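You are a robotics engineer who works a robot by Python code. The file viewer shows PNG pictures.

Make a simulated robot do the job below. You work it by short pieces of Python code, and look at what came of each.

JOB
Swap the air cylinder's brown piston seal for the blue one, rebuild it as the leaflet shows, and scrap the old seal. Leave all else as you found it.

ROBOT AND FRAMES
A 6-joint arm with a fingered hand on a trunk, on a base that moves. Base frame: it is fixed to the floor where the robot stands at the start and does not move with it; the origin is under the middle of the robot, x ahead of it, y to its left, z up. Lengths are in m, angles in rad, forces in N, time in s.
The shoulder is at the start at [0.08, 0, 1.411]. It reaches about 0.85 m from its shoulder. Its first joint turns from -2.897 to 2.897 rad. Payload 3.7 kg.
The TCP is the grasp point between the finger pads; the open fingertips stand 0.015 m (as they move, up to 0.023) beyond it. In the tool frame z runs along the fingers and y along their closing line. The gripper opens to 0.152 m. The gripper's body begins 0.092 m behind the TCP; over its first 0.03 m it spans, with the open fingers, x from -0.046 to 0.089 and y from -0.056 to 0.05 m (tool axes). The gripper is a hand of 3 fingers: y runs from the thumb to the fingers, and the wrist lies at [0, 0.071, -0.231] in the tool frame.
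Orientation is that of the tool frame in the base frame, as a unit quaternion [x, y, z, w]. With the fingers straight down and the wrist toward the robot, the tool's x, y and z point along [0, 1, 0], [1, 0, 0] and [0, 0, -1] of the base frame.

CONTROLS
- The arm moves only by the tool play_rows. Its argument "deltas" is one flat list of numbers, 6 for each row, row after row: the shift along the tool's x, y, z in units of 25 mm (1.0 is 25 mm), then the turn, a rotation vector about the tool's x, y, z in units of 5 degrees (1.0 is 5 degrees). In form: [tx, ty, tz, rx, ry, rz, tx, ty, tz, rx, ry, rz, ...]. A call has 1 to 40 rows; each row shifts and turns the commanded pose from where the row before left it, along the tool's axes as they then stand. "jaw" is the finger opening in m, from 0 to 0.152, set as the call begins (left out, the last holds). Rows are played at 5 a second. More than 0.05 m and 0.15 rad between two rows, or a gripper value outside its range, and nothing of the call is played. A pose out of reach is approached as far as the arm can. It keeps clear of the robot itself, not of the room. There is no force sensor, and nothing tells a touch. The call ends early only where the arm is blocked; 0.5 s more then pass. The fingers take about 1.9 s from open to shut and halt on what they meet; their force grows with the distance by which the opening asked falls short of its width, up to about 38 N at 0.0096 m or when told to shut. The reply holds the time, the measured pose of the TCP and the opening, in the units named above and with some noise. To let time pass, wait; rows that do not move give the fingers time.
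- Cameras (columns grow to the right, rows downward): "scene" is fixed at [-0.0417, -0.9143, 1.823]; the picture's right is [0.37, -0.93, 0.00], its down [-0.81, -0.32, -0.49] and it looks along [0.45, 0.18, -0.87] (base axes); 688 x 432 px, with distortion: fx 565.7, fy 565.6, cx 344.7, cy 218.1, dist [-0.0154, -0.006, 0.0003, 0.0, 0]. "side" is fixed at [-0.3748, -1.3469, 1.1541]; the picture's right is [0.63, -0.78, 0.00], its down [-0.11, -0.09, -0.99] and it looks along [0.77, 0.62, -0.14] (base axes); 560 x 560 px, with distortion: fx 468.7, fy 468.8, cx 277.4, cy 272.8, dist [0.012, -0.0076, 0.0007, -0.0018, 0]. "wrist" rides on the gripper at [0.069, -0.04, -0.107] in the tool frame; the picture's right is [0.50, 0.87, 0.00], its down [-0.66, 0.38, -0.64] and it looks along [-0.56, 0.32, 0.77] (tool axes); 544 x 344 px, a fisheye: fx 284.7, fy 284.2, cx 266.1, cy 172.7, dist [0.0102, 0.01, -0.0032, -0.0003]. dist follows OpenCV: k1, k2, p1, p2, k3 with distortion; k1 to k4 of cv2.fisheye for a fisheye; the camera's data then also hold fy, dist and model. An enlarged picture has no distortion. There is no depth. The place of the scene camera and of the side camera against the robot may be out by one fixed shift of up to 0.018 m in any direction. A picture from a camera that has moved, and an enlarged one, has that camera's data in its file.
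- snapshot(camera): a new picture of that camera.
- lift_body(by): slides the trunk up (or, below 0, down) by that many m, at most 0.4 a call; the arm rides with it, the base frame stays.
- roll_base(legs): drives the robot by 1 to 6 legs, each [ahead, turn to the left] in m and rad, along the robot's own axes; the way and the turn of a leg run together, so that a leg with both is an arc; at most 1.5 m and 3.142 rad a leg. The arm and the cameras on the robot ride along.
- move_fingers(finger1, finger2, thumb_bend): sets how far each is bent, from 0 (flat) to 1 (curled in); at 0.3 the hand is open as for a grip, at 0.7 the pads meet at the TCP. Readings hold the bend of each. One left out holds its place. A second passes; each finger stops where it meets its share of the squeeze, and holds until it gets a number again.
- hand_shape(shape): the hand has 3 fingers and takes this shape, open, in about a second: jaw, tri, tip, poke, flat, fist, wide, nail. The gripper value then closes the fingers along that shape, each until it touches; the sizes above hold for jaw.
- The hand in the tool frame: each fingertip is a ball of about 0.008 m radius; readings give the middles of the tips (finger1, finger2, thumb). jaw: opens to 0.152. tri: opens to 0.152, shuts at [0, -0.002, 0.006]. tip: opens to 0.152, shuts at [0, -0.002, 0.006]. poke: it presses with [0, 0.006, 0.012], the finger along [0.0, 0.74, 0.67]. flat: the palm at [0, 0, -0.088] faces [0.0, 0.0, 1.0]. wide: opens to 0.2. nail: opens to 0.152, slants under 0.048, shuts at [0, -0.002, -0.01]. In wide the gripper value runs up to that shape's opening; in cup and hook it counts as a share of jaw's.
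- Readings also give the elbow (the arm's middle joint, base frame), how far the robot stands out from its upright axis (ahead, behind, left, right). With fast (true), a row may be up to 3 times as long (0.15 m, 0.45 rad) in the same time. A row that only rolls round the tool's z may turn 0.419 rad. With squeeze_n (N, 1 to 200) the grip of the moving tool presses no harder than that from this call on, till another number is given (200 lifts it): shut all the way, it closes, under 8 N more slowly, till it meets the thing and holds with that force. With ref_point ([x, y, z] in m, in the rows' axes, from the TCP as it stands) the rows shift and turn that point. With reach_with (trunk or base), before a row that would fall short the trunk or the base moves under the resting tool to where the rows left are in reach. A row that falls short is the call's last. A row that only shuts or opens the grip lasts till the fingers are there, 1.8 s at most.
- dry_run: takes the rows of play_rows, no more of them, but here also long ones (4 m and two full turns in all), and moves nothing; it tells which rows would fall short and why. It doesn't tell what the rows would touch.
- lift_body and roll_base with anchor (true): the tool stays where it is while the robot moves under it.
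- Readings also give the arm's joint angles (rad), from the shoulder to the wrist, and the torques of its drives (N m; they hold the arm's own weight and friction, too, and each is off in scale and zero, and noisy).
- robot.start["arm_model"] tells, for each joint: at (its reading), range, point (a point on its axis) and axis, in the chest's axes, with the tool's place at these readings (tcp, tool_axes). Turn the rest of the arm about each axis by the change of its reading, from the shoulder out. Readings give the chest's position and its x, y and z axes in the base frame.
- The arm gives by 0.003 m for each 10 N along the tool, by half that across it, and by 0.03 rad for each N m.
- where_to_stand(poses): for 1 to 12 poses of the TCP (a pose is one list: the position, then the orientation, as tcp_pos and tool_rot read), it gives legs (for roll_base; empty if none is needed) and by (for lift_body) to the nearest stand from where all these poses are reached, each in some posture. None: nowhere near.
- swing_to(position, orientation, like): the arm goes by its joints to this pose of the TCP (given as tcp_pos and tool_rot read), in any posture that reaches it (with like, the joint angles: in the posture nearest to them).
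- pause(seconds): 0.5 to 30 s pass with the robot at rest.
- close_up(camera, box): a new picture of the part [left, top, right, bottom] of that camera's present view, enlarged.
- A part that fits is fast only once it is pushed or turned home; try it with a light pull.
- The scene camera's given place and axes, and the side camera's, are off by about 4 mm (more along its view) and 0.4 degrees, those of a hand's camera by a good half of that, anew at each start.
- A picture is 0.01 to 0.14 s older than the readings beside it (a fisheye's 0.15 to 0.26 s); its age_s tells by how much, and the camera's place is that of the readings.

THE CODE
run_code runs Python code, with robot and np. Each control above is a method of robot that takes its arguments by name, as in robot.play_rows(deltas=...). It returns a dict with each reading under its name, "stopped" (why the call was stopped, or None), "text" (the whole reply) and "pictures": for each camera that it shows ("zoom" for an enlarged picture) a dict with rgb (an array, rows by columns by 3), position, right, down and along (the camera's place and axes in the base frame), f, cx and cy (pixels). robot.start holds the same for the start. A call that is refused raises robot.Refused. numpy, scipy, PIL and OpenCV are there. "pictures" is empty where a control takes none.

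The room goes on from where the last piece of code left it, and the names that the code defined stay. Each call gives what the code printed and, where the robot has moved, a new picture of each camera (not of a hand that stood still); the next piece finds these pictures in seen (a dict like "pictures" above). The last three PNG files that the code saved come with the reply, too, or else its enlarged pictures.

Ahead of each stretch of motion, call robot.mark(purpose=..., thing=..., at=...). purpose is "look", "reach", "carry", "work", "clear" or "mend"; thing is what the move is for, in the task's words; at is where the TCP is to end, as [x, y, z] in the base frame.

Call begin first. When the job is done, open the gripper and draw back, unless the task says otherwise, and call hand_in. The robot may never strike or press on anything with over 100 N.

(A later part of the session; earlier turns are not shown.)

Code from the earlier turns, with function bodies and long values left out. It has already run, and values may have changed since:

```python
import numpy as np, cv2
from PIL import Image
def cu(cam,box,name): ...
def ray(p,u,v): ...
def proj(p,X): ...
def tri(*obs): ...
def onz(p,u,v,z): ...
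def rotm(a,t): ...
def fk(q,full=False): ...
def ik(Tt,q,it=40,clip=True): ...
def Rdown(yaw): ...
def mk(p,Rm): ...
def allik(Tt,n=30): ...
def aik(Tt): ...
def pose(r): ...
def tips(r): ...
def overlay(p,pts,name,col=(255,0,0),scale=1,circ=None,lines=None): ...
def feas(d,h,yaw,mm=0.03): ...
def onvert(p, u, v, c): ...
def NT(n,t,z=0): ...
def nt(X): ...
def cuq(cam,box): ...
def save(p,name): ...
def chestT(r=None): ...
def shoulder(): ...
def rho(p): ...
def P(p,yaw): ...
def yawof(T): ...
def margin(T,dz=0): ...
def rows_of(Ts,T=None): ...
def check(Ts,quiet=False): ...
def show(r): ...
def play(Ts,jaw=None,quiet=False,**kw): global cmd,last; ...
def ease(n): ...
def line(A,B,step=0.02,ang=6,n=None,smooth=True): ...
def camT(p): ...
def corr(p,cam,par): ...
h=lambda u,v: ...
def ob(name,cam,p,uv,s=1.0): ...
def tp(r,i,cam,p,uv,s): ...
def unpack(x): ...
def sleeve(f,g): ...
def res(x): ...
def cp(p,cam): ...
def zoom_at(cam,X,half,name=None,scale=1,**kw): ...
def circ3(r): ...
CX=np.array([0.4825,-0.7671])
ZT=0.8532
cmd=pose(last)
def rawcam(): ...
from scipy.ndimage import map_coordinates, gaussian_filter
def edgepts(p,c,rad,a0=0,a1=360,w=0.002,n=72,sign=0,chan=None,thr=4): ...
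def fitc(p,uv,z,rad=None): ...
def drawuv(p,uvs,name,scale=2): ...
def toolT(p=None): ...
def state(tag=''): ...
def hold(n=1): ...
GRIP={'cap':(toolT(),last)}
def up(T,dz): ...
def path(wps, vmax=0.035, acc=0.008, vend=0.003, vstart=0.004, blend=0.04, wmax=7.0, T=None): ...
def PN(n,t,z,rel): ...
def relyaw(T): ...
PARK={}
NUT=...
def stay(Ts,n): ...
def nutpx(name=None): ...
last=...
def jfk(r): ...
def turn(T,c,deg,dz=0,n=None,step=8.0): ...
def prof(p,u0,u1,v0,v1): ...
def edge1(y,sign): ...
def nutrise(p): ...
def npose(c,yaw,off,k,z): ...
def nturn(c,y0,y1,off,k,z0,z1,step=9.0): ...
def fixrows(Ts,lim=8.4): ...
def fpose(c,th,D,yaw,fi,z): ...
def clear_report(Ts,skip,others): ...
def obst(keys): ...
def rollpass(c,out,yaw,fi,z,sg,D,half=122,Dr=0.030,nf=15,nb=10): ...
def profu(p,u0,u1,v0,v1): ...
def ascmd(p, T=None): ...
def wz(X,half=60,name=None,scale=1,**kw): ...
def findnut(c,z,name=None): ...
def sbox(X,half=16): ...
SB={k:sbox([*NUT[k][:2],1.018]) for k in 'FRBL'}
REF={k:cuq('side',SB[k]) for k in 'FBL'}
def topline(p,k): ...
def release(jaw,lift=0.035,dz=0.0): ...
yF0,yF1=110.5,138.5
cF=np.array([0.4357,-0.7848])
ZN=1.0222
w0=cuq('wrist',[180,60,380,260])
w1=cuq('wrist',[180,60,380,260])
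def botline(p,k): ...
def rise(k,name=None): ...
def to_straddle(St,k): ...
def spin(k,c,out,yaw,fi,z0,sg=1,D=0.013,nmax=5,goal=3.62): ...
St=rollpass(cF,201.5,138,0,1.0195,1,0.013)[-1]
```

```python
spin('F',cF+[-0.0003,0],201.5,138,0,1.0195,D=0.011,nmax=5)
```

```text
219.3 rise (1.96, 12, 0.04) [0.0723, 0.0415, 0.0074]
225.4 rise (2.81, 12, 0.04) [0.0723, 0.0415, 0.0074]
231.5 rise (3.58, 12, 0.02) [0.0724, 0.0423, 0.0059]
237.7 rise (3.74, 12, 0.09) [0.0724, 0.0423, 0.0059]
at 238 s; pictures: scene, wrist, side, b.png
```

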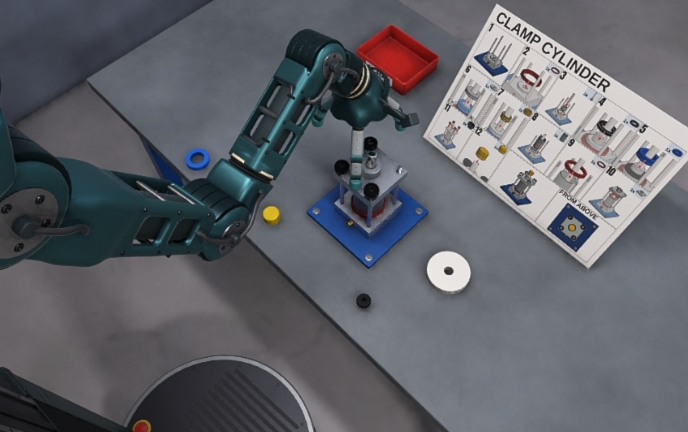

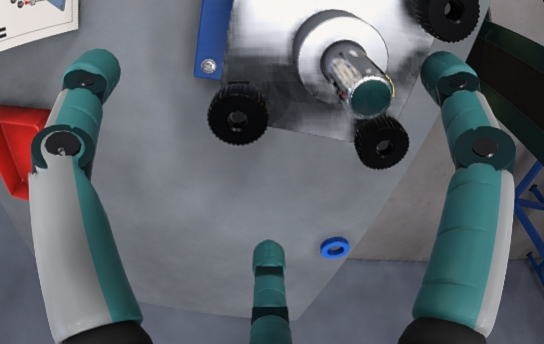

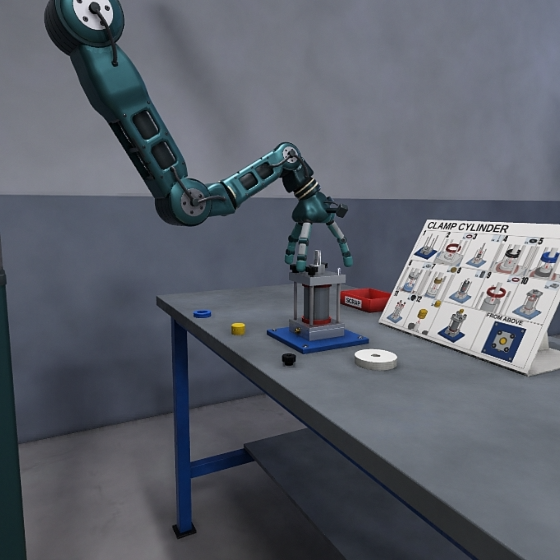

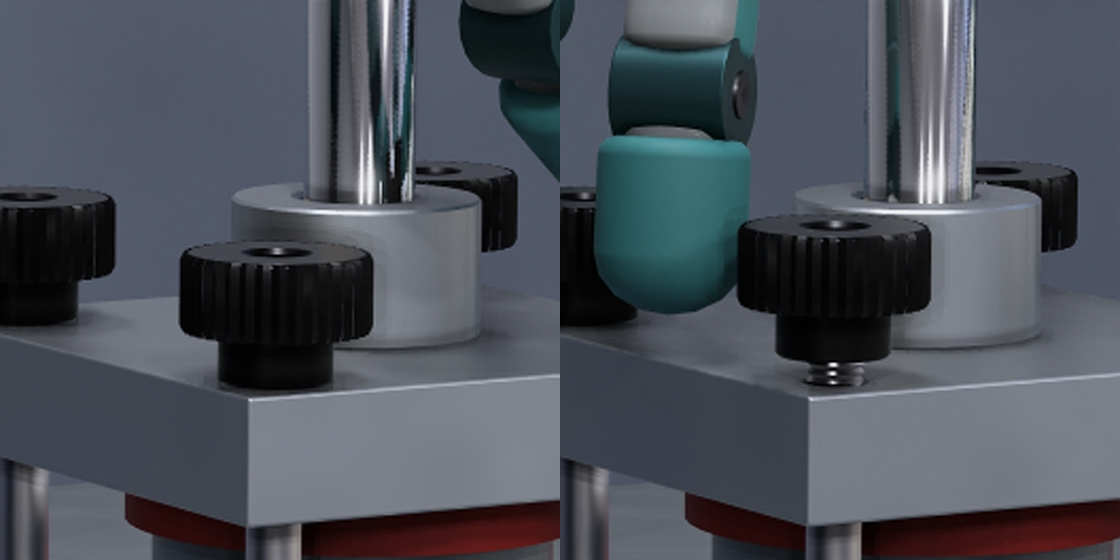

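```python
def pick_nut(k,c,yaw):
    robot.mark(purpose='reach',thing='loose nut',at=[*c,1.026])
    a=cmd.copy(); a[2,3]=1.074
    play(path([a],vend=0.008,vmax=0.016),quiet=True)
    Ts=path([P([*c,1.079],yaw)],vmax=0.014,vstart=0.008); check(Ts)
    play(stay(Ts,3),jaw=0.039,quiet=True); state('above')
    f=findnut(c,1.0246); print(f,c); cg=np.array(c)+np.clip(0.5*(f[0][:2]-c),-0.0015,0.0015)
    play(path([(P([*cg,1.045],yaw),0.012),(P([*cg,1.026],yaw),0.006)]),quiet=True)
    play(hold(1),jaw=0,squeeze_n=10,quiet=True); state('grip'); GRIP[k]=(cmd.copy(),last)
    robot.mark(purpose='carry',thing='nut',at=list(up(cmd,0.016)[:3,3]))
    play(line(cmd,up(cmd,0.016),n=5),quiet=True); state('lift')
    Image.fromarray(np.hstack([cuq('side',sbox([*c,1.03],20))['rgb'][:544],cuq('wrist',[205,80,345,220])['rgb']])).save('a.png')
pick_nut('F',cF,132)
```

```text
rows 8 min margin 0.132 at 7 [ 0.1111  0.3464  0.      2.0211 -0.249  -1.7034 -2.8701] jump 0.04
above cam-cmd mm [-0.7 -0.6  2.1] [-0.16 -0.32  0.16] | read-cmd [-0.2 -1.5  1.4] [-0.24 -0.34  0.09] | grip c [ 0.5 -3.9] dia 25.9 tipz [0.0034 0.0025 0.0039] tq [0.88, 13.04, -0.22, 4.65, -0.19, 0.67, 0.17]
(array([ 0.4366, -0.7845,  1.0246]), 0.00010925613131163546, 60) [ 0.4357 -0.7848]
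grip cam-cmd mm [ 0.8 -0.4 -0.6] [-0.17 -0.35  0.02] | read-cmd [ 2.6 -1.3  0.3] [-0.02 -0.26  0.09] | grip c [-0.2  1. ] dia 21.2 tipz [0.0058 0.0054 0.0061] tq [0.89, 12.82, 0.16, 4.94, -0.24, 0.69, 0.11]
lift cam-cmd mm [-0.1 -1.7 -1.1] [-0.27 -0.43  0.17] | read-cmd [ 0.8 -1.5 -1.4] [-0.2  -0.44  0.09] | grip c [-0.2  1. ] dia 21.2 tipz [0.0058 0.0054 0.0061] tq [1.15, 12.84, 0.04, 4.92, -0.21, 0.63, 0.1]
at 246 s; pictures: scene, wrist, side, a.png
```

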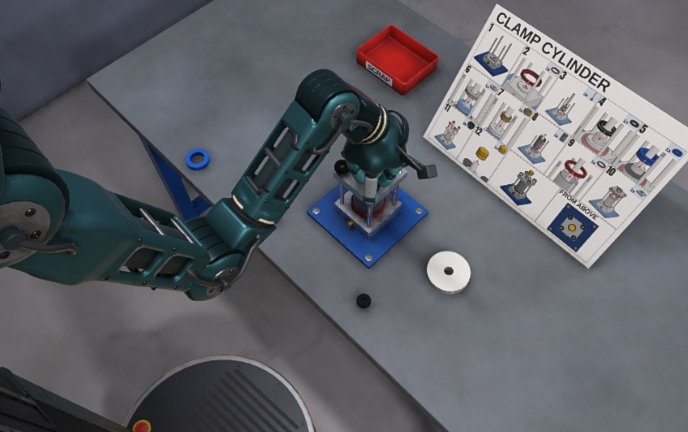

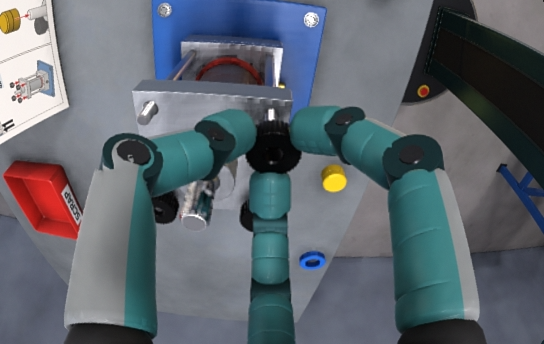

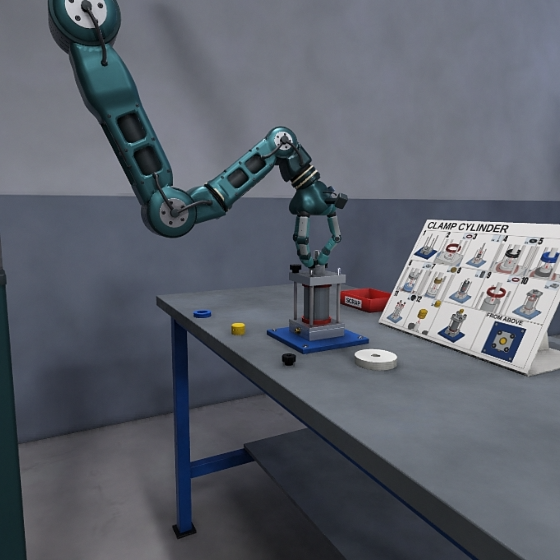

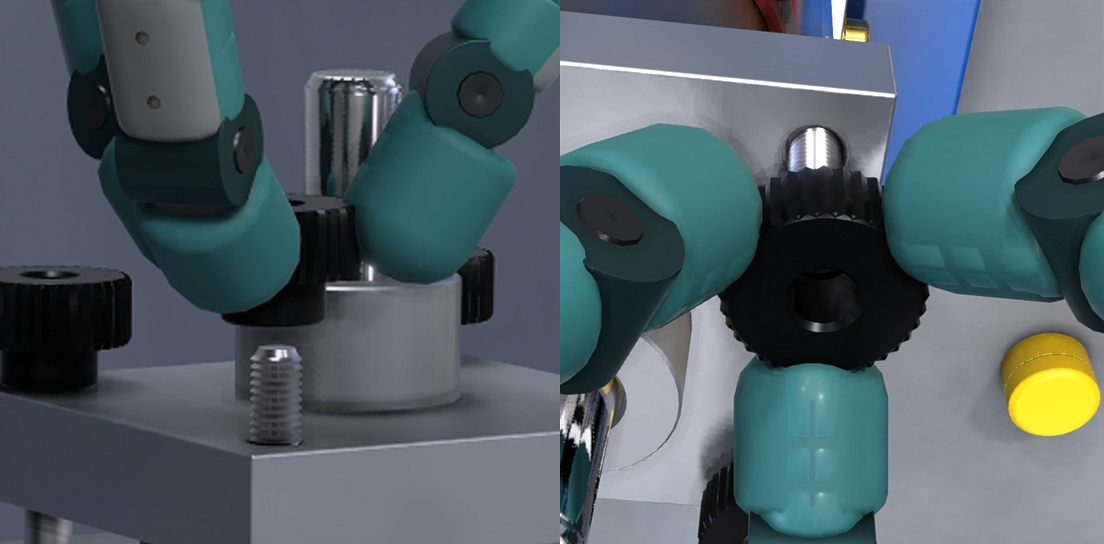

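```python
def park_nut(k,t,vias,yaw):
    PARK[k]=P(NT(0.607,t,0.8706),yaw)
    Ts=path(vias+[up(PARK[k],0.10),up(PARK[k],0.012),(PARK[k],0.004)],blend=[0.03]*len(vias)+[0.05,0]); 
    assert check(Ts)>0.03
    robot.mark(purpose='carry',thing='nut',at=list(PARK[k][:3,3]))
    play(Ts,quiet=True); state('park'); X=PARK[k][:3,3]
    zoom_at('side',[X[0],X[1],0.865],18,'b.png',circ=[([X[0],X[1],ZT],0.008)])
    release(0.039)
park_nut('F',-0.572,[P(NT(0.655,-0.568,1.045),128)],120)
def tiltpose(c,yaw,off,k,z,tilt):
    T=npose(c,yaw,off,k,z); piv=np.array([c[0],c[1],z-0.004]); Rt=rotm(T[:3,0],np.radians(tilt))
    return mk(piv+Rt@(T[:3,3]-piv),Rt@T[:3,:3])
for tl in (0,-5,-8,5,8):
    print('L tilt',tl,[(y,round(margin(tiltpose(NUT['L'],y,0.005,2,1.0222,tl))[0],2)) for y in range(40,95,6)])
print('L k=1',[(y,round(margin(npose(NUT['L'],y,0.005,1,1.0222))[0],2)) for y in range(136,160,3)])
print('B',[(y,round(margin(npose(NUT['B'],y,0.005,1,1.0222))[0],2)) for y in range(48,115,6)])
```

```text
rows 14 min margin 0.157 at 2 [ 0.1527  0.1911  0.      2.0993 -0.2522 -1.6299 -2.8453] jump 0.11
park cam-cmd mm [ 0.9 -2.1  0.1] [ 0.06  0.06 -0.17] | read-cmd [-0.1 -3.8 -0.2] [-0.03  0.11 -0.23] | grip c [-0.2  1. ] dia 21.2 tipz [0.0058 0.0054 0.0061] tq [1.15, 6.46, -0.08, 4.92, -0.37, 0.67, 0.18]
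L tilt 0 [(40, np.float64(-0.3)), (46, np.float64(-0.25)), (52, np.float64(-0.2)), (58, np.float64(-0.14)), (64, np.float64(-0.09)), (70, np.float64(-0.04)), (76, np.float64(0.02)), (82, np.float64(0.07)), (88, np.float64(0.12)), (94, np.float64(0.18))]
L tilt -5 [(40, np.float64(-0.29)), (46, np.float64(-0.24)), (52, np.float64(-0.19)), (58, np.float64(-0.14)), (64, np.float64(-0.09)), (70, np.float64(-0.04)), (76, np.float64(0.01)), (82, np.float64(0.05)), (88, np.float64(0.1)), (94, np.float64(0.15))]
L tilt -8 [(40, np.float64(-0.28)), (46, np.float64(-0.24)), (52, np.float64(-0.19)), (58, np.float64(-0.14)), (64, np.float64(-0.1)), (70, np.float64(-0.05)), (76, np.float64(-0.0)), (82, np.float64(0.05)), (88, np.float64(0.09)), (94, np.float64(0.14))]
L tilt 5 [(40, np.float64(-0.3)), (46, np.float64(-0.25)), (52, np.float64(-0.2)), (58, np.float64(-0.14)), (64, np.float64(-0.09)), (70, np.float64(-0.03)), (76, np.float64(0.03)), (82, np.float64(0.09)), (88, np.float64(0.15)), (94, np.float64(0.2))]
L tilt 8 [(40, np.float64(-0.3)), (46, np.float64(-0.25)), (52, np.float64(-0.2)), (58, np.float64(-0.14)), (64, np.float64(-0.08)), (70, np.float64(-0.02)), (76, np.float64(0.04)), (82, np.float64(0.1)), (88, np.float64(0.16)), (94, np.float64(0.22))]
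L k=1 [(136, np.float64(0.28)), (139, np.float64(0.23)), (142, np.float64(0.18)), (145, np.float64(0.13)), (148, np.float64(0.08)), (151, np.float64(0.03)), (154, np.float64(-0.02)), (157, np.float64(-0.07))]
B [(48, np.float64(-0.03)), (54, np.float64(0.01)), (60, np.float64(0.05)), (66, np.float64(0.1)), (72, np.float64(0.14)), (78, np.float64(0.19)), (84, np.float64(0.24)), (90, np.float64(0.29)), (96, np.float64(0.33)), (102, np.float64(0.38)), (108, np.float64(0.42)), (114, np.float64(0.47))]
at 252 s; pictures: scene, wrist, side, b.png
```

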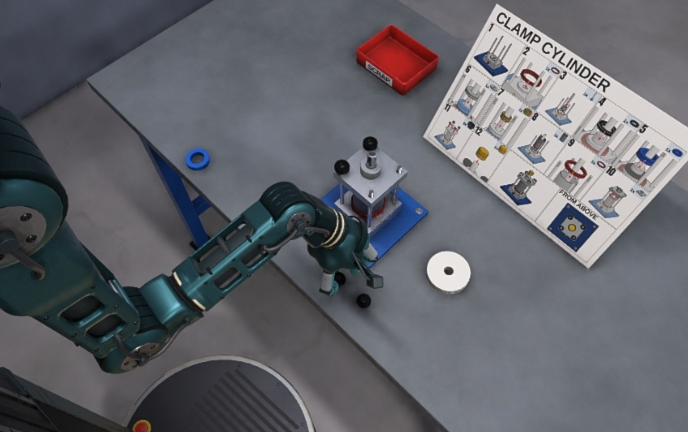

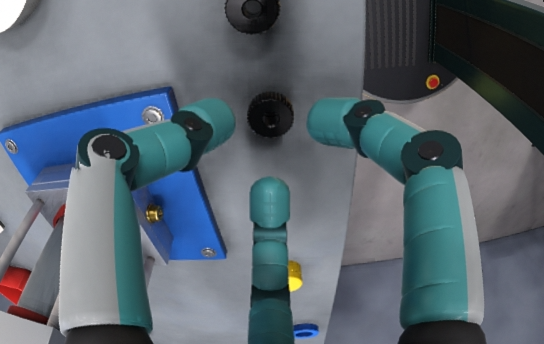

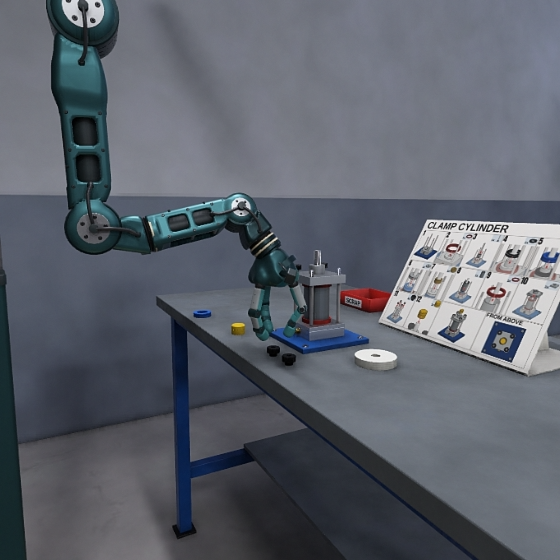

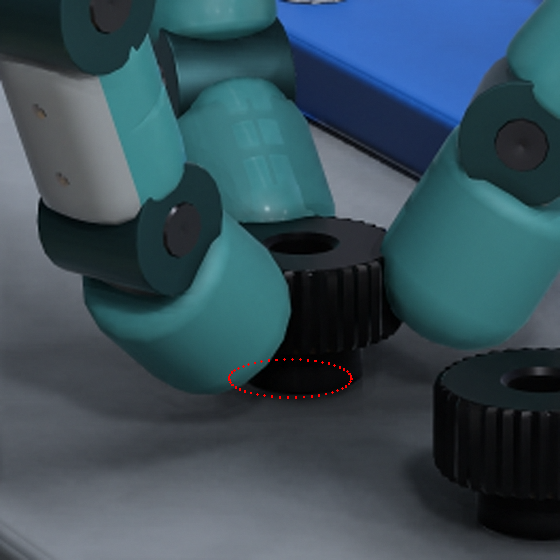

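```python
def lpose(c,yaw,z,off=0.006,tilt=7,yref=62):
    T=npose(c,yaw,off,2,z); piv=np.array([c[0],c[1],z-0.004]); a=np.radians(-20+90+(yaw-yref))
    Rt=rotm(np.array([np.cos(a),np.sin(a),0]),np.radians(-tilt))
    return mk(piv+Rt@(T[:3,3]-piv),Rt@T[:3,:3])
print([(y,round(float(margin(lpose(NUT['L'],y,1.0235))[0]),2),round(float(margin(lpose(NUT['L'],y,1.06))[0]),2)) for y in range(54,95,6)], lpose(NUT['L'],62,1.0235)[:3,2])
tg=lpose(NUT['L'],76,1.058)
Ts=path([P(NT(0.64,-0.51,1.02),108),tg],blend=0.06,vstart=0.01); check(Ts); print(np.array([nt(T[:3,3]) for T in Ts]))
```

```text
[(54, -0.14, -0.22), (60, -0.08, -0.17), (66, -0.03, -0.11), (72, 0.03, -0.06), (78, 0.08, -0.01), (84, 0.14, 0.05), (90, 0.19, 0.1)] [ 0.1145 -0.0417 -0.9925]
rows 12 min margin -0.018 at 11 [-0.1614  0.3846  0.      1.8543 -0.7842 -2.0252 -1.8934] jump 0.14
[[ 0.6102 -0.5659  0.9168]
 [ 0.6153 -0.5564  0.9343]
 [ 0.6221 -0.5436  0.958 ]
 [ 0.6305 -0.5287  0.9851]
 [ 0.6404 -0.5158  1.0072]
 [ 0.6519 -0.5052  1.0234]
 [ 0.6649 -0.4968  1.0338]
 [ 0.6785 -0.4896  1.0414]
 [ 0.6902 -0.4834  1.0479]
 [ 0.6988 -0.4788  1.0528]
 [ 0.7045 -0.4758  1.0559]
 [ 0.7071 -0.4744  1.0574]]
at 252 s; pictures: none, as the robot has not moved
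```

```python
def obst2(nuts):
    o={k:(NUT[k],0.0135 if k in nuts else 0.004) for k in 'FRBL'}; o['boss']=(CX,0.018); return o
for yw in (136,140,144):
    Ts=rollpass(NUT['L'],111.5-10,yw,1,1.0195,1,0.011,half=112); check(Ts); clear_report(Ts,(1,'L'),obst2('LB'))
yL0,yL1=134,150.5
tg=npose(NUT['L'],yL0,0.006,1,1.058)
Ts=path([P(NT(0.64,-0.50,1.025),130),tg],blend=0.06,vstart=0.01); check(Ts)
robot.mark(purpose='reach',thing='near left knurled nut',at=[*NUT['L'][:2],1.0225])
r=play(stay(Ts,2),jaw=0.035,quiet=True); state('above L')
print(findnut(NUT['L'],1.0209,'b.png'),NUT['L'])
```

```text
rows 29 min margin 0.033 at 18 [ 0.2248  0.2535  0.      1.9037 -0.1328 -1.4705 -2.9691] jump 0.06
{(2, 'R'): 6}
rows 29 min margin -0.031 at 18 [ 0.2327  0.2658  0.      1.885  -0.0831 -1.4573 -3.0332] jump 0.06
{(2, 'R'): 6}
rows 29 min margin -0.095 at 18 [ 0.2394  0.2787  0.      1.8654 -0.0338 -1.4467 -3.0973] jump 0.06
{(2, 'R'): 6}
rows 10 min margin 0.274 at 9 [-0.0934  0.3188  0.      1.9693 -0.3497 -1.664  -2.7281] jump 0.10
above L cam-cmd mm [ 1.   0.4 -1.7] [-0.29 -0.04 -0.09] | read-cmd [ 2.7 -0.7 -1.7] [-0.21 -0.09 -0.21] | grip c [ 0.6 -0.9] dia 34.8 tipz [0.0066 0.0059 0.0061] tq [0.55, 12.52, -0.15, 4.51, -0.31, 0.76, 0.18]
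(array([ 0.4648, -0.7191,  1.0209]), 0.00018081068529186752, 60) [ 0.4641 -0.7212  1.0221]
at 254 s; pictures: scene, wrist, side, b.png
```

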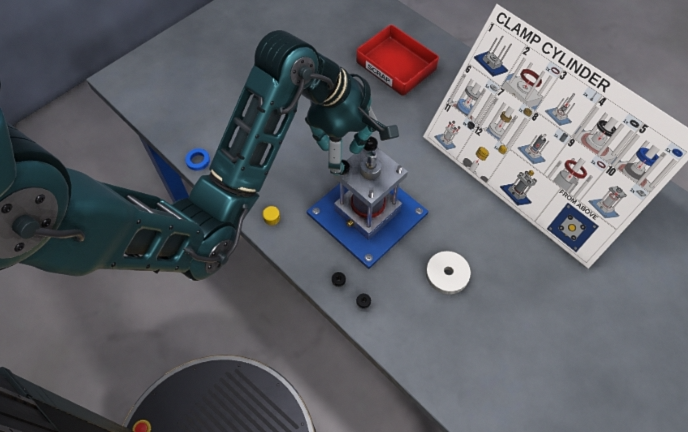

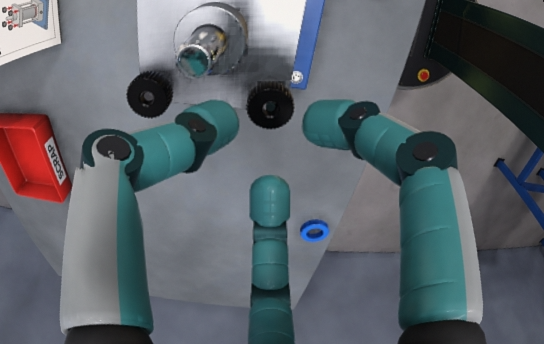

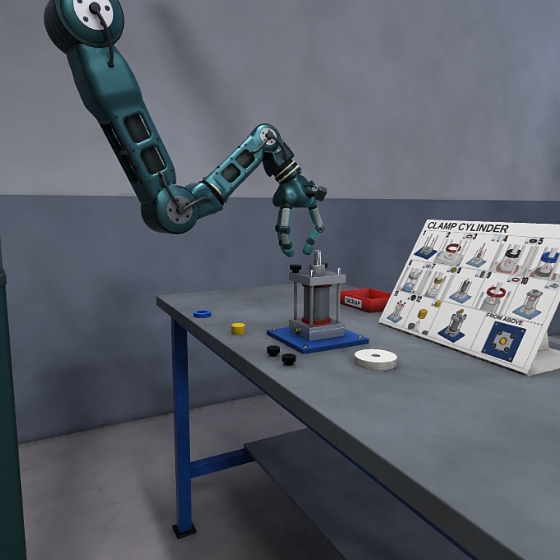

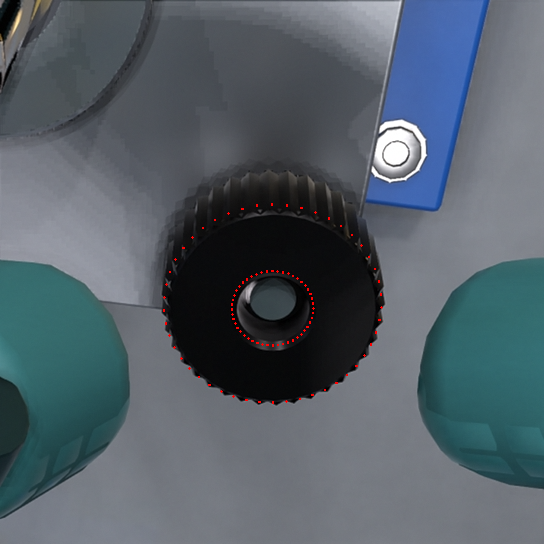

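```python
cL=np.array([0.4642,-0.7203]); ZN=1.0225
r=play(path([(npose(cL,yL0,0.006,1,1.04),0.012),(npose(cL,yL0,0.006,1,ZN),0.006)]),quiet=True); state('at L')
w0=cuq('wrist',[180,40,380,240])
robot.mark(purpose='work',thing='unscrew the near left nut',at=[*cL,ZN])
r=play(hold(1)+nturn(cL,yL0,yL1,0.006,1,ZN,ZN,5),jaw=0.0,squeeze_n=35,quiet=True); state('end'); w1=cuq('wrist',[180,40,380,240])
r=play(hold(1)+nturn(cL,yL1,yL0,0.006,1,ZN,ZN,7),jaw=0.035,quiet=True); state('start'); print(rise('L','b.png'))
Image.fromarray(np.hstack([w0['rgb'],w1['rgb']])).save('a.png')
```

```text
at L cam-cmd mm [ 0.3 -0.2  0.3] [-0.27  0.06 -0.04] | read-cmd [ 0.7 -1.2  2. ] [-0.21 -0.09 -0.21] | grip c [ 0.6 -0.9] dia 34.8 tipz [0.0066 0.0059 0.0061] tq [0.95, 11.26, 0.03, 4.54, -0.29, 0.69, 0.15]
end cam-cmd mm [ 0.2  1.4 -0.4] [-0.07 -0.26  0.01] | read-cmd [-1.1  1.  -1.2] [ 0.02 -0.26  0.01] | grip c [ 5.4 -4.7] dia 19.4 tipz [0.0052 0.0049 0.005 ] tq [2.84, 12.49, 0.16, 5.08, -0.88, 1.2, -0.33]
start cam-cmd mm [-0.5 -1.4 -0.6] [-0.22 -0.26 -0.14] | read-cmd [ 0.9 -1.7  1.8] [-0.17 -0.19 -0.21] | grip c [ 4.3 -2.3] dia 26.2 tipz [0.0049 0.0057 0.0052] tq [0.46, 12.36, -0.12, 4.48, -0.41, 0.46, 0.11]
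(0.03, 6, 0.03)
at 260 s; pictures: scene, wrist, side, b.png, a.png
```

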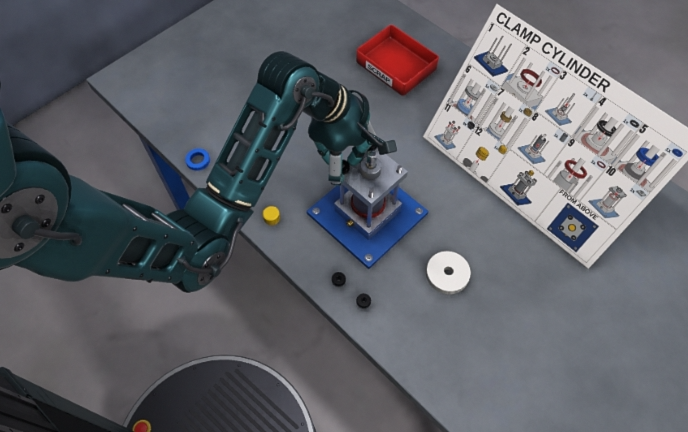

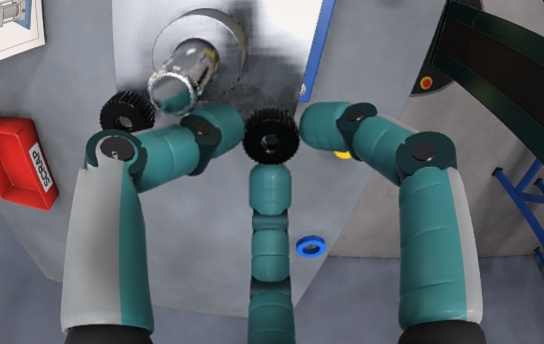

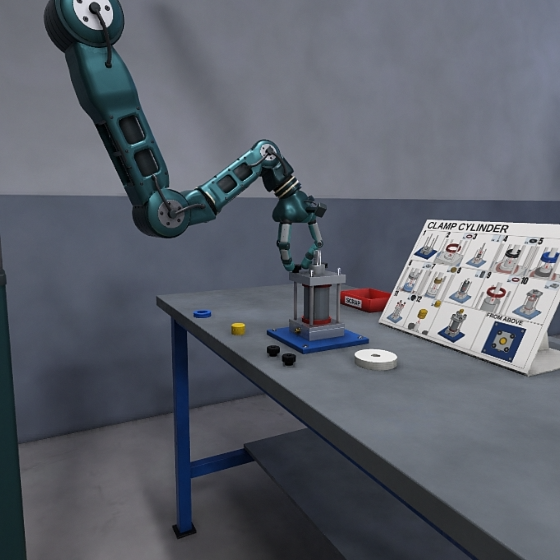

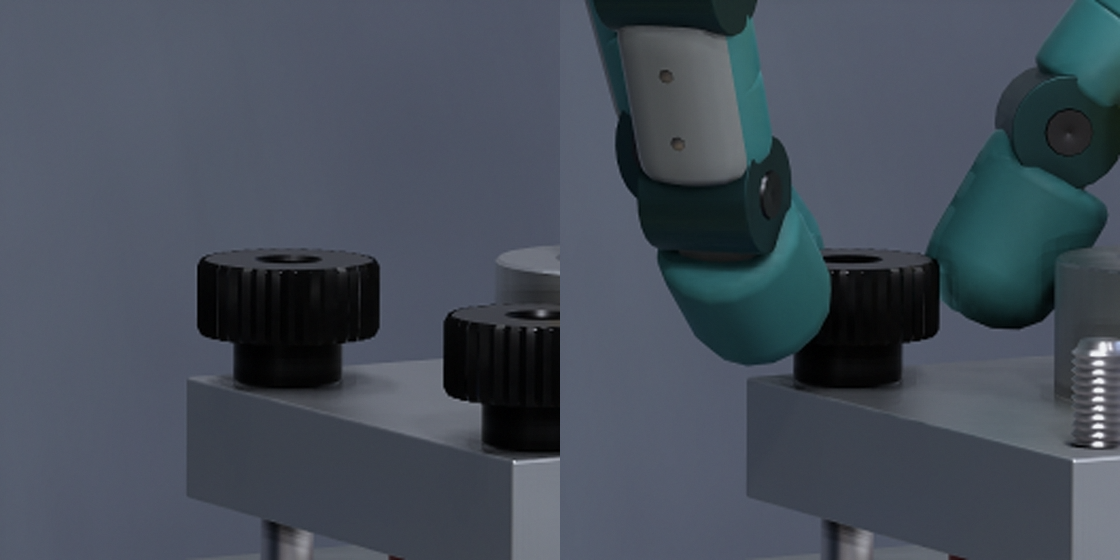

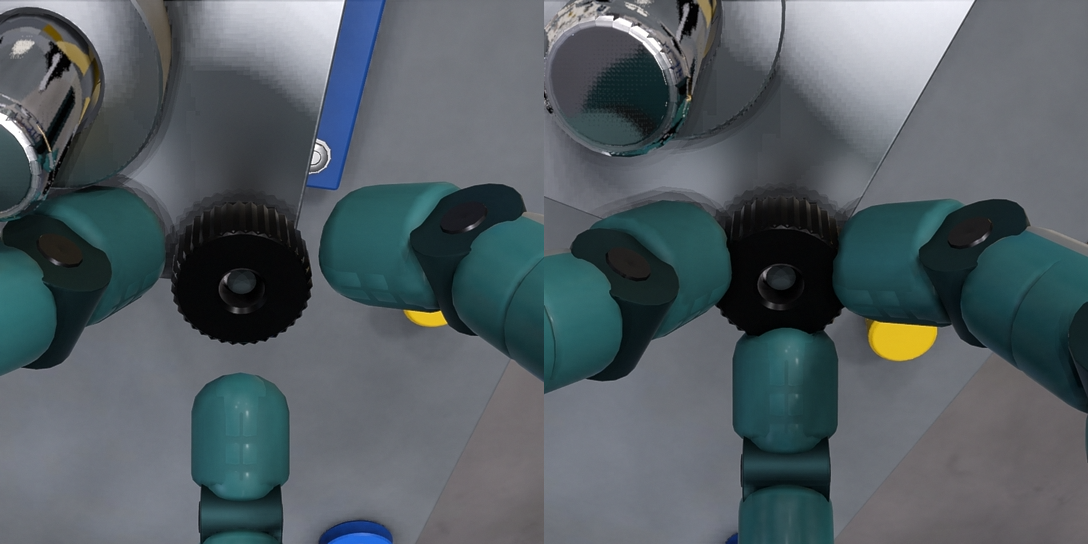

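```python
r=play(hold(1)+nturn(cL,yL0,yL1,0.006,1,ZN,ZN,5),jaw=0.0,squeeze_n=30,quiet=True); state('end')
robot.mark(purpose='reach',thing='near left nut, to spin it with a finger',at=list(up(cmd,0.03)[:3,3]))
r=play(hold(1)+path([npose(cL,146,0.006,1,1.055)],vend=0.008,vmax=0.012),jaw=0.039,quiet=True); print(rise('L'))
def spin(k,c,out,yaw,fi,z0,sg=1,D=0.011,nmax=5,goal=3.62,half=122):
    h0=rise(k)[0]; h0=0 if np.isnan(h0) else h0
    for i in range(nmax):
        Ts=rollpass(c,out,yaw,fi,z0+max(h0,0)*0.0005,sg,D,half=half)
        r=play(Ts,quiet=True); x=rise(k,'b.png'); print(r['time_s'],'rise',x,r['fingertips'][fi])
        if np.isnan(x[0]) or (sg>0 and x[0]>goal) or (sg<0 and x[0]<goal) or sg*(x[0]-h0)<0.15: break
        h0=x[0]
Ts=rollpass(cL,101.5,134,1,1.0195,1,0.011,half=115); check(Ts); clear_report(Ts,(1,'L'),obst2('LB')); St=Ts[-1]
to_straddle(St,'L'); state('straddle')
robot.mark(purpose='work',thing='spin the near left nut off',at=list(St[:3,3]))
spin('L',cL,101.5,134,1,1.0195,nmax=2,half=115)
```

```text
end cam-cmd mm [1.  0.2 0.5] [-0.19 -0.29 -0.07] | read-cmd [ 2.2 -1.3  0.9] [-0.24 -0.27  0.01] | grip c [ 4.5 -2.1] dia 18.5 tipz [0.0046 0.0038 0.0052] tq [2.39, 10.61, -0.1, 4.48, -0.59, 0.29, -0.34]
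(0.06, 12, 0.03)
rows 29 min margin 0.061 at 18 [ 0.2247  0.2502  0.      1.9112 -0.155  -1.4789 -2.9407] jump 0.06
{(2, 'R'): 6}
rows 10 min margin 0.076 at 2 [-0.0317  0.347   0.      2.0264 -0.1992 -1.6967 -2.9259] jump 0.04
straddle cam-cmd mm [-0.5 -1.4  0.2] [-0.   -0.19 -0.21] | read-cmd [ 0.6 -1.7  1.1] [ 0.09 -0.21 -0.21] | grip c [0.3 0.2] dia 152.3 tipz [0.0062 0.006  0.0056] tq [0.63, 12.94, -0.29, 5.08, -0.17, 0.7, 0.12]
273.7 rise (0.96, 12, 0.03) [-0.0733, 0.041, 0.006]
280.0 rise (1.76, 12, 0.01) [-0.0733, 0.041, 0.006]
at 280 s; pictures: scene, wrist, side, b.png
```

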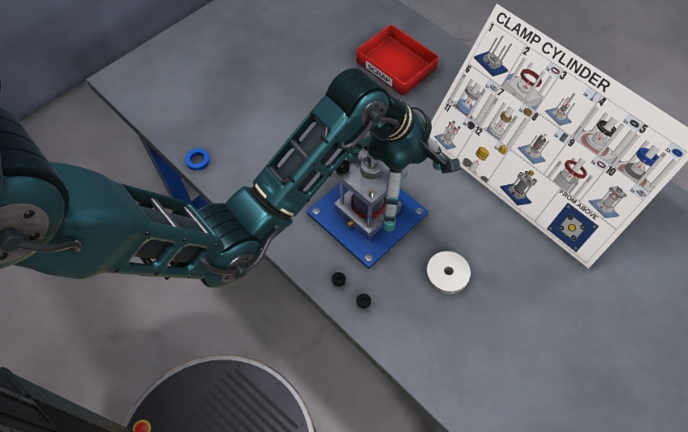

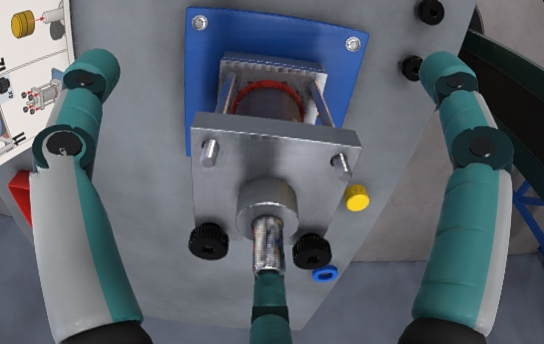

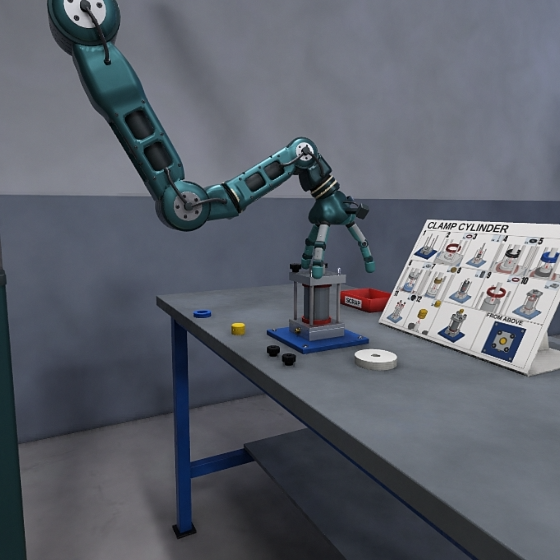

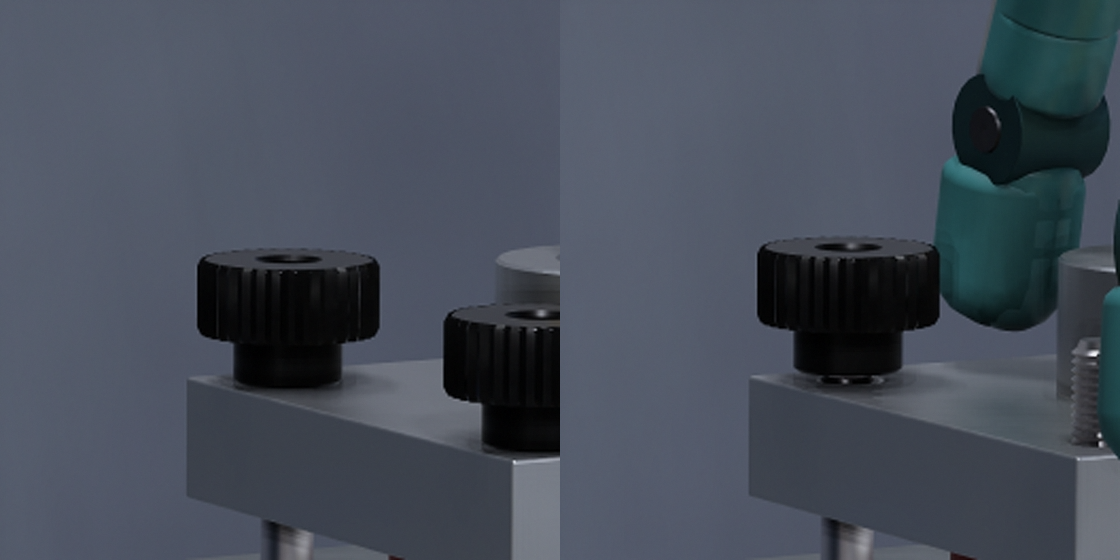

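```python
spin('L',cL,101.5,134,1,1.0195,nmax=4,half=115)
def settle_jaw(w,tol=0.003,n=4):
    for i in range(n):
        f=np.array(last['fingertips']); d=2*(np.hypot(f[:,0],f[:,1])-0.008)
        if np.abs(d-w).max()<tol: return
        play(hold(2),quiet=True)
    print('jaw not settled',d)
def pick_nut(k,c,yaw):
    robot.mark(purpose='reach',thing='loose nut',at=[*c,1.026])
    a=cmd.copy(); a[2,3]=1.074
    play(path([a],vend=0.008,vmax=0.016),quiet=True)
    Ts=path([P([*c,1.079],yaw)],vmax=0.012,vstart=0.008); check(Ts)
    play(stay(Ts,3),jaw=0.041,quiet=True); settle_jaw(0.041,0.005); state('above')
    f=findnut(c,1.0246); print(f,c); cg=np.array(c)+np.clip(0.5*(f[0][:2]-c),-0.0015,0.0015)
    play(path([(P([*cg,1.045],yaw),0.012),(P([*cg,1.026],yaw),0.006)]),quiet=True)
    play(hold(1),jaw=0,squeeze_n=10,quiet=True); state('grip'); GRIP[k]=(cmd.copy(),last)
    robot.mark(purpose='carry',thing='nut',at=list(up(cmd,0.016)[:3,3]))
    play(line(cmd,up(cmd,0.016),n=5),quiet=True); state('lift')
    Image.fromarray(np.hstack([cuq('side',sbox([*c,1.03],20))['rgb'][:544],cuq('wrist',[205,80,345,220])['rgb']])).save('a.png')
x=rise('L'); print(x)
print([(y,round(float(margin(P([*cL,1.079],y))[0]),2)) for y in (146,148,150,152)])
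```

```text
286.3 rise (2.63, 12, 0.03) [-0.0733, 0.041, 0.006]
292.5 rise (3.47, 12, 0.03) [-0.0741, 0.0438, 0.0062]
298.7 rise (3.83, 12, 0.06) [-0.0743, 0.0424, 0.0058]
(3.83, 12, 0.06)
[(146, 0.06), (148, 0.04), (150, 0.01), (152, -0.02)]
at 299 s; pictures: scene, wrist, side, b.png
```

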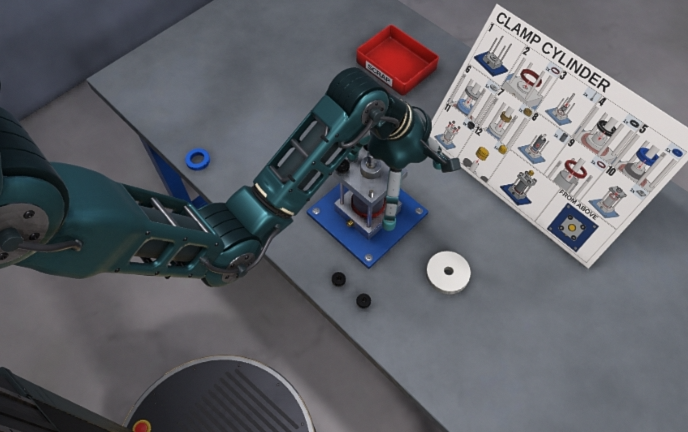

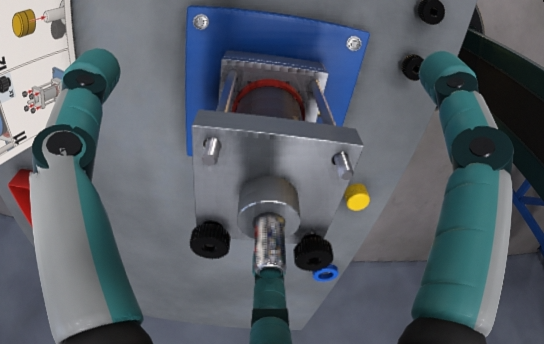

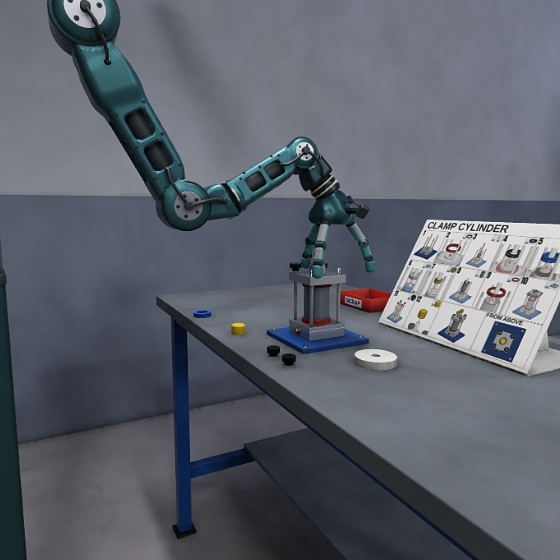

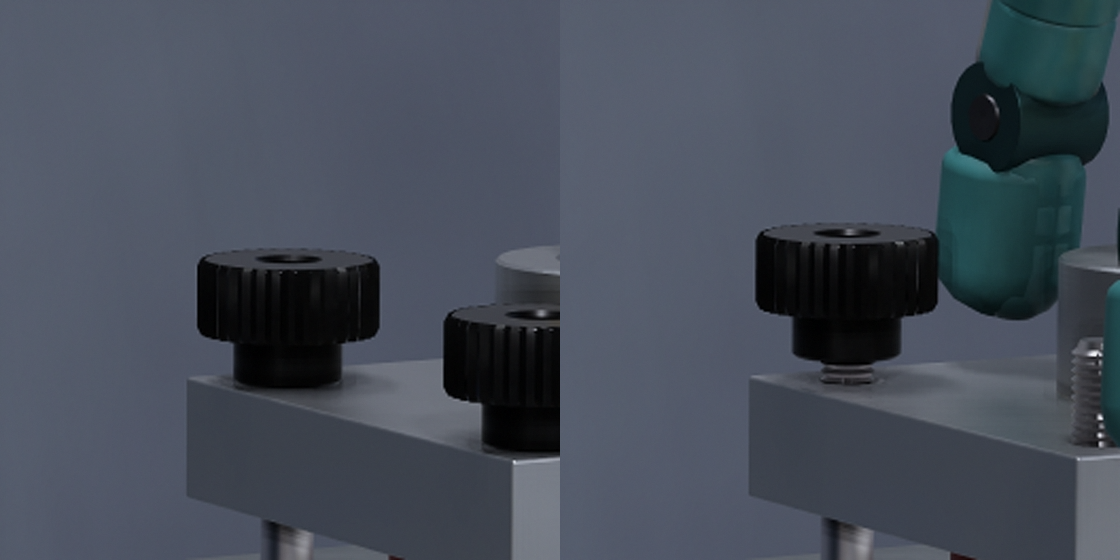

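```python
pick_nut('L',cL,147)
```

```text
rows 8 min margin 0.050 at 7 [-0.0335  0.3391  0.      2.0364 -0.1753 -1.6941 -2.9522] jump 0.03
above cam-cmd mm [ 0.7 -3.3 -0.6] [ 0.   -0.12 -0.13] | read-cmd [ 2.  -2.5  0.4] [ 0.    0.   -0.28] | grip c [-0.  -0.2] dia 42.1 tipz [0.0065 0.0059 0.0062] tq [1.04, 12.92, -0.39, 4.5, -0.19, 0.67, 0.17]
(array([ 0.465 , -0.7189,  1.0246]), 0.00013314829909101284, 60) [ 0.4642 -0.7203]
grip cam-cmd mm [ 0.  -3.8  1. ] [ 0.01 -0.08 -0.2 ] | read-cmd [ 1.3 -3.8  0.6] [ 0.16 -0.05 -0.13] | grip c [-2.4  0.4] dia 21.4 tipz [0.0058 0.0066 0.005 ] tq [1.44, 13.16, -0.29, 4.84, -0.35, 1.0, -0.03]
lift cam-cmd mm [ 0.6 -4.6  0.8] [ 0.01 -0.07 -0.19] | read-cmd [ 1.7 -4.1  1.9] [ 0.    0.   -0.28] | grip c [-2.5  0.4] dia 21.3 tipz [0.0056 0.0066 0.005 ] tq [0.87, 12.29, -0.36, 4.83, -0.2, 0.68, 0.16]
at 308 s; pictures: scene, wrist, side, a.png
```

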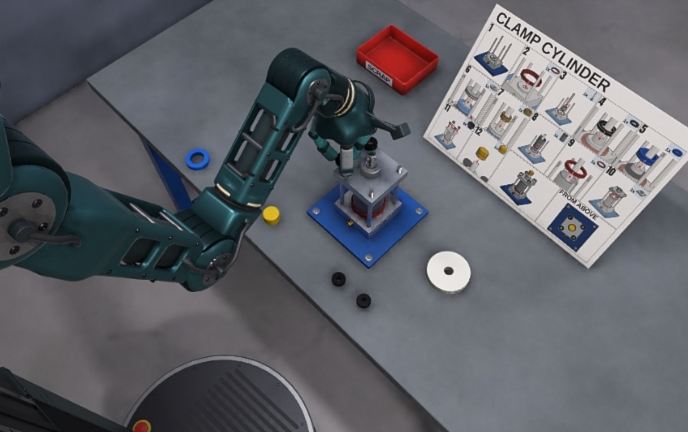

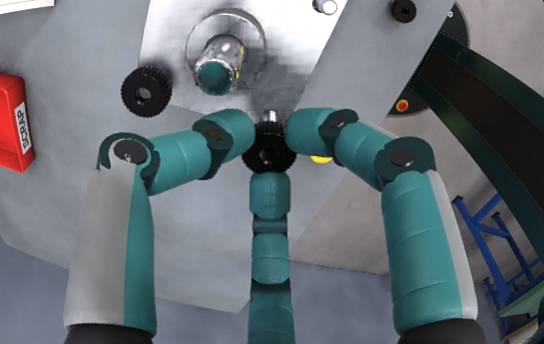

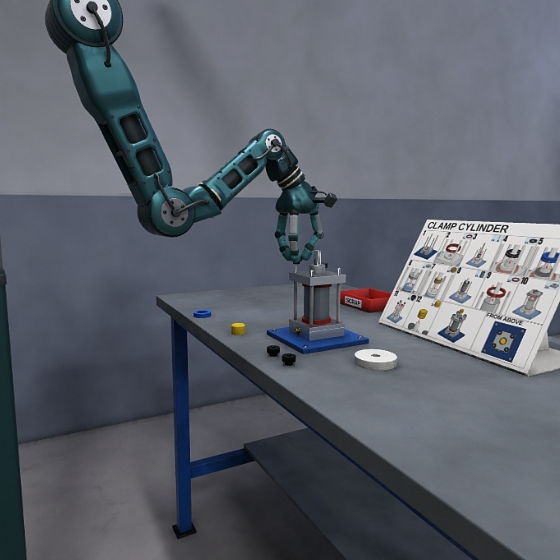

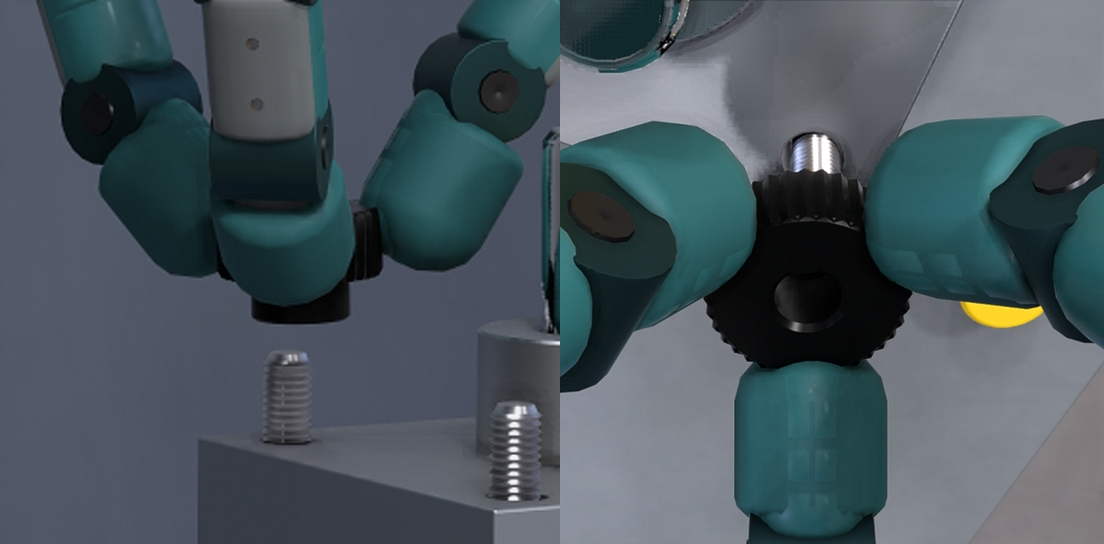

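```python
park_nut('L',-0.509,[P(NT(0.655,-0.485,1.045),138)],125)
yB0,yB1=68,108
tg=npose(NUT['B'],yB0,0.004,1,1.062)
Ts=path([P(NT(0.63,-0.47,1.02),120),P(NT(0.72,-0.43,1.075),95),tg],blend=[0.06,0.03],vstart=0.01); check(Ts); print(np.array([np.r_[nt(T[:3,3]),yawof(T)] for T in Ts])[5:])
print([(y,round(float(margin(npose(NUT['B'],y,0.004,1,1.062))[0]),2)) for y in (68,74,80)])
```

```text
rows 14 min margin 0.089 at 0 [-0.0384  0.2599  0.      1.9953 -0.1893 -1.579  -2.9127] jump 0.10
park cam-cmd mm [ 1.  -4.4  1.5] [-0.25 -0.11  0.09] | read-cmd [ 1.9 -5.1  1.7] [-0.07 -0.14  0.17] | grip c [-2.   0.1] dia 20.7 tipz [0.0056 0.0049 0.005 ] tq [0.54, 5.71, -0.13, 4.59, -0.27, 0.41, 0.13]
rows 14 min margin 0.014 at 11 [-0.1461  0.6689  0.      1.3653 -0.7751 -1.9931 -1.7995] jump 0.13
[[  0.6637  -0.4552   1.04   110.628 ]
 [  0.6883  -0.4441   1.0556 103.8096]
 [  0.7125  -0.4353   1.069   96.8654]
 [  0.7325  -0.4384   1.0725  89.9212]
 [  0.7498  -0.4497   1.0692  82.9778]
 [  0.7649  -0.4597   1.0663  76.8715]
 [  0.7761  -0.4671   1.0641  72.3398]
 [  0.7834  -0.472    1.0627  69.3829]
 [  0.7868  -0.4742   1.062   68.    ]]
[(68, 0.01), (74, 0.06), (80, 0.11)]
at 313 s; pictures: scene, wrist, side, b.png
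```

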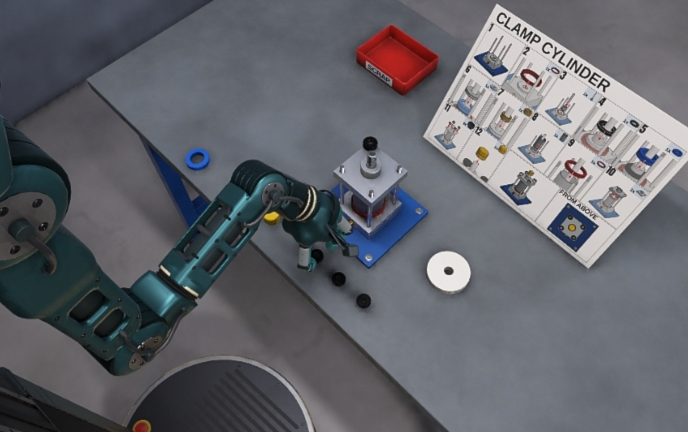

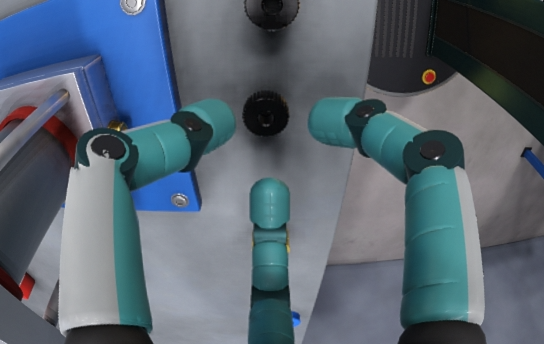

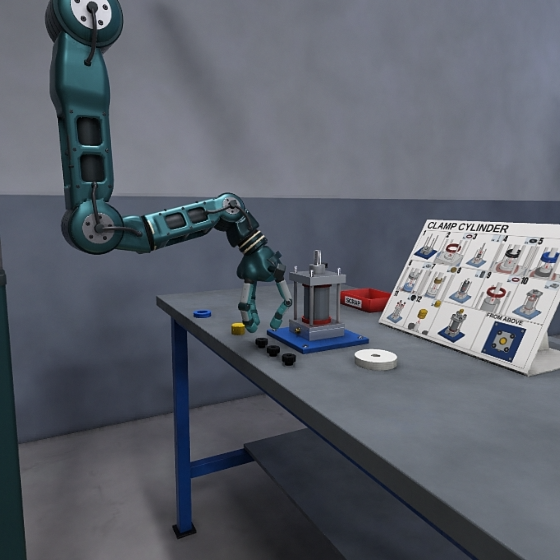

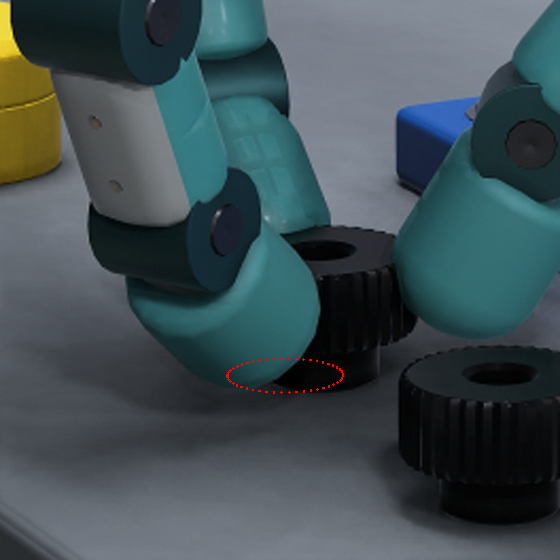

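```python
yB0,yB1=76,110
tg=npose(NUT['B'],yB0,0.004,1,1.060)
Ts=path([P(NT(0.63,-0.47,1.02),120),P(NT(0.72,-0.43,1.075),98),tg],blend=[0.06,0.03],vstart=0.01); check(Ts)
robot.mark(purpose='reach',thing='far left knurled nut',at=[*NUT['B'][:2],1.0225])
r=play(stay(Ts,2),quiet=True); state('above B'); print(r['robot x, y, heading'],r['chest position'])
print(findnut(NUT['B'],1.0209,'b.png'),NUT['B'])
```

```text
rows 13 min margin 0.061 at 8 [-0.2117  0.5347  0.      1.6472 -0.7533 -1.9459 -2.0828] jump 0.13
above B cam-cmd mm [-1.  -4.5 -1.5] [-0.13  0.07  0.14] | read-cmd [ 0.9 -4.8  0.4] [-0.11  0.01  0.22] | grip c [0.4 0.7] dia 39.1 tipz [0.0067 0.0068 0.0052] tq [0.49, 16.68, 0.03, 4.59, -0.51, 0.13, 0.08]
[-0.0066, -0.5502, -0.338] [-0.0086, -0.5511, 1.4549]
(array([ 0.5292, -0.7438,  1.0209]), 0.00015931424919619474, 60) [ 0.5285 -0.7492  1.0221]
at 317 s; pictures: scene, wrist, side, b.png
```

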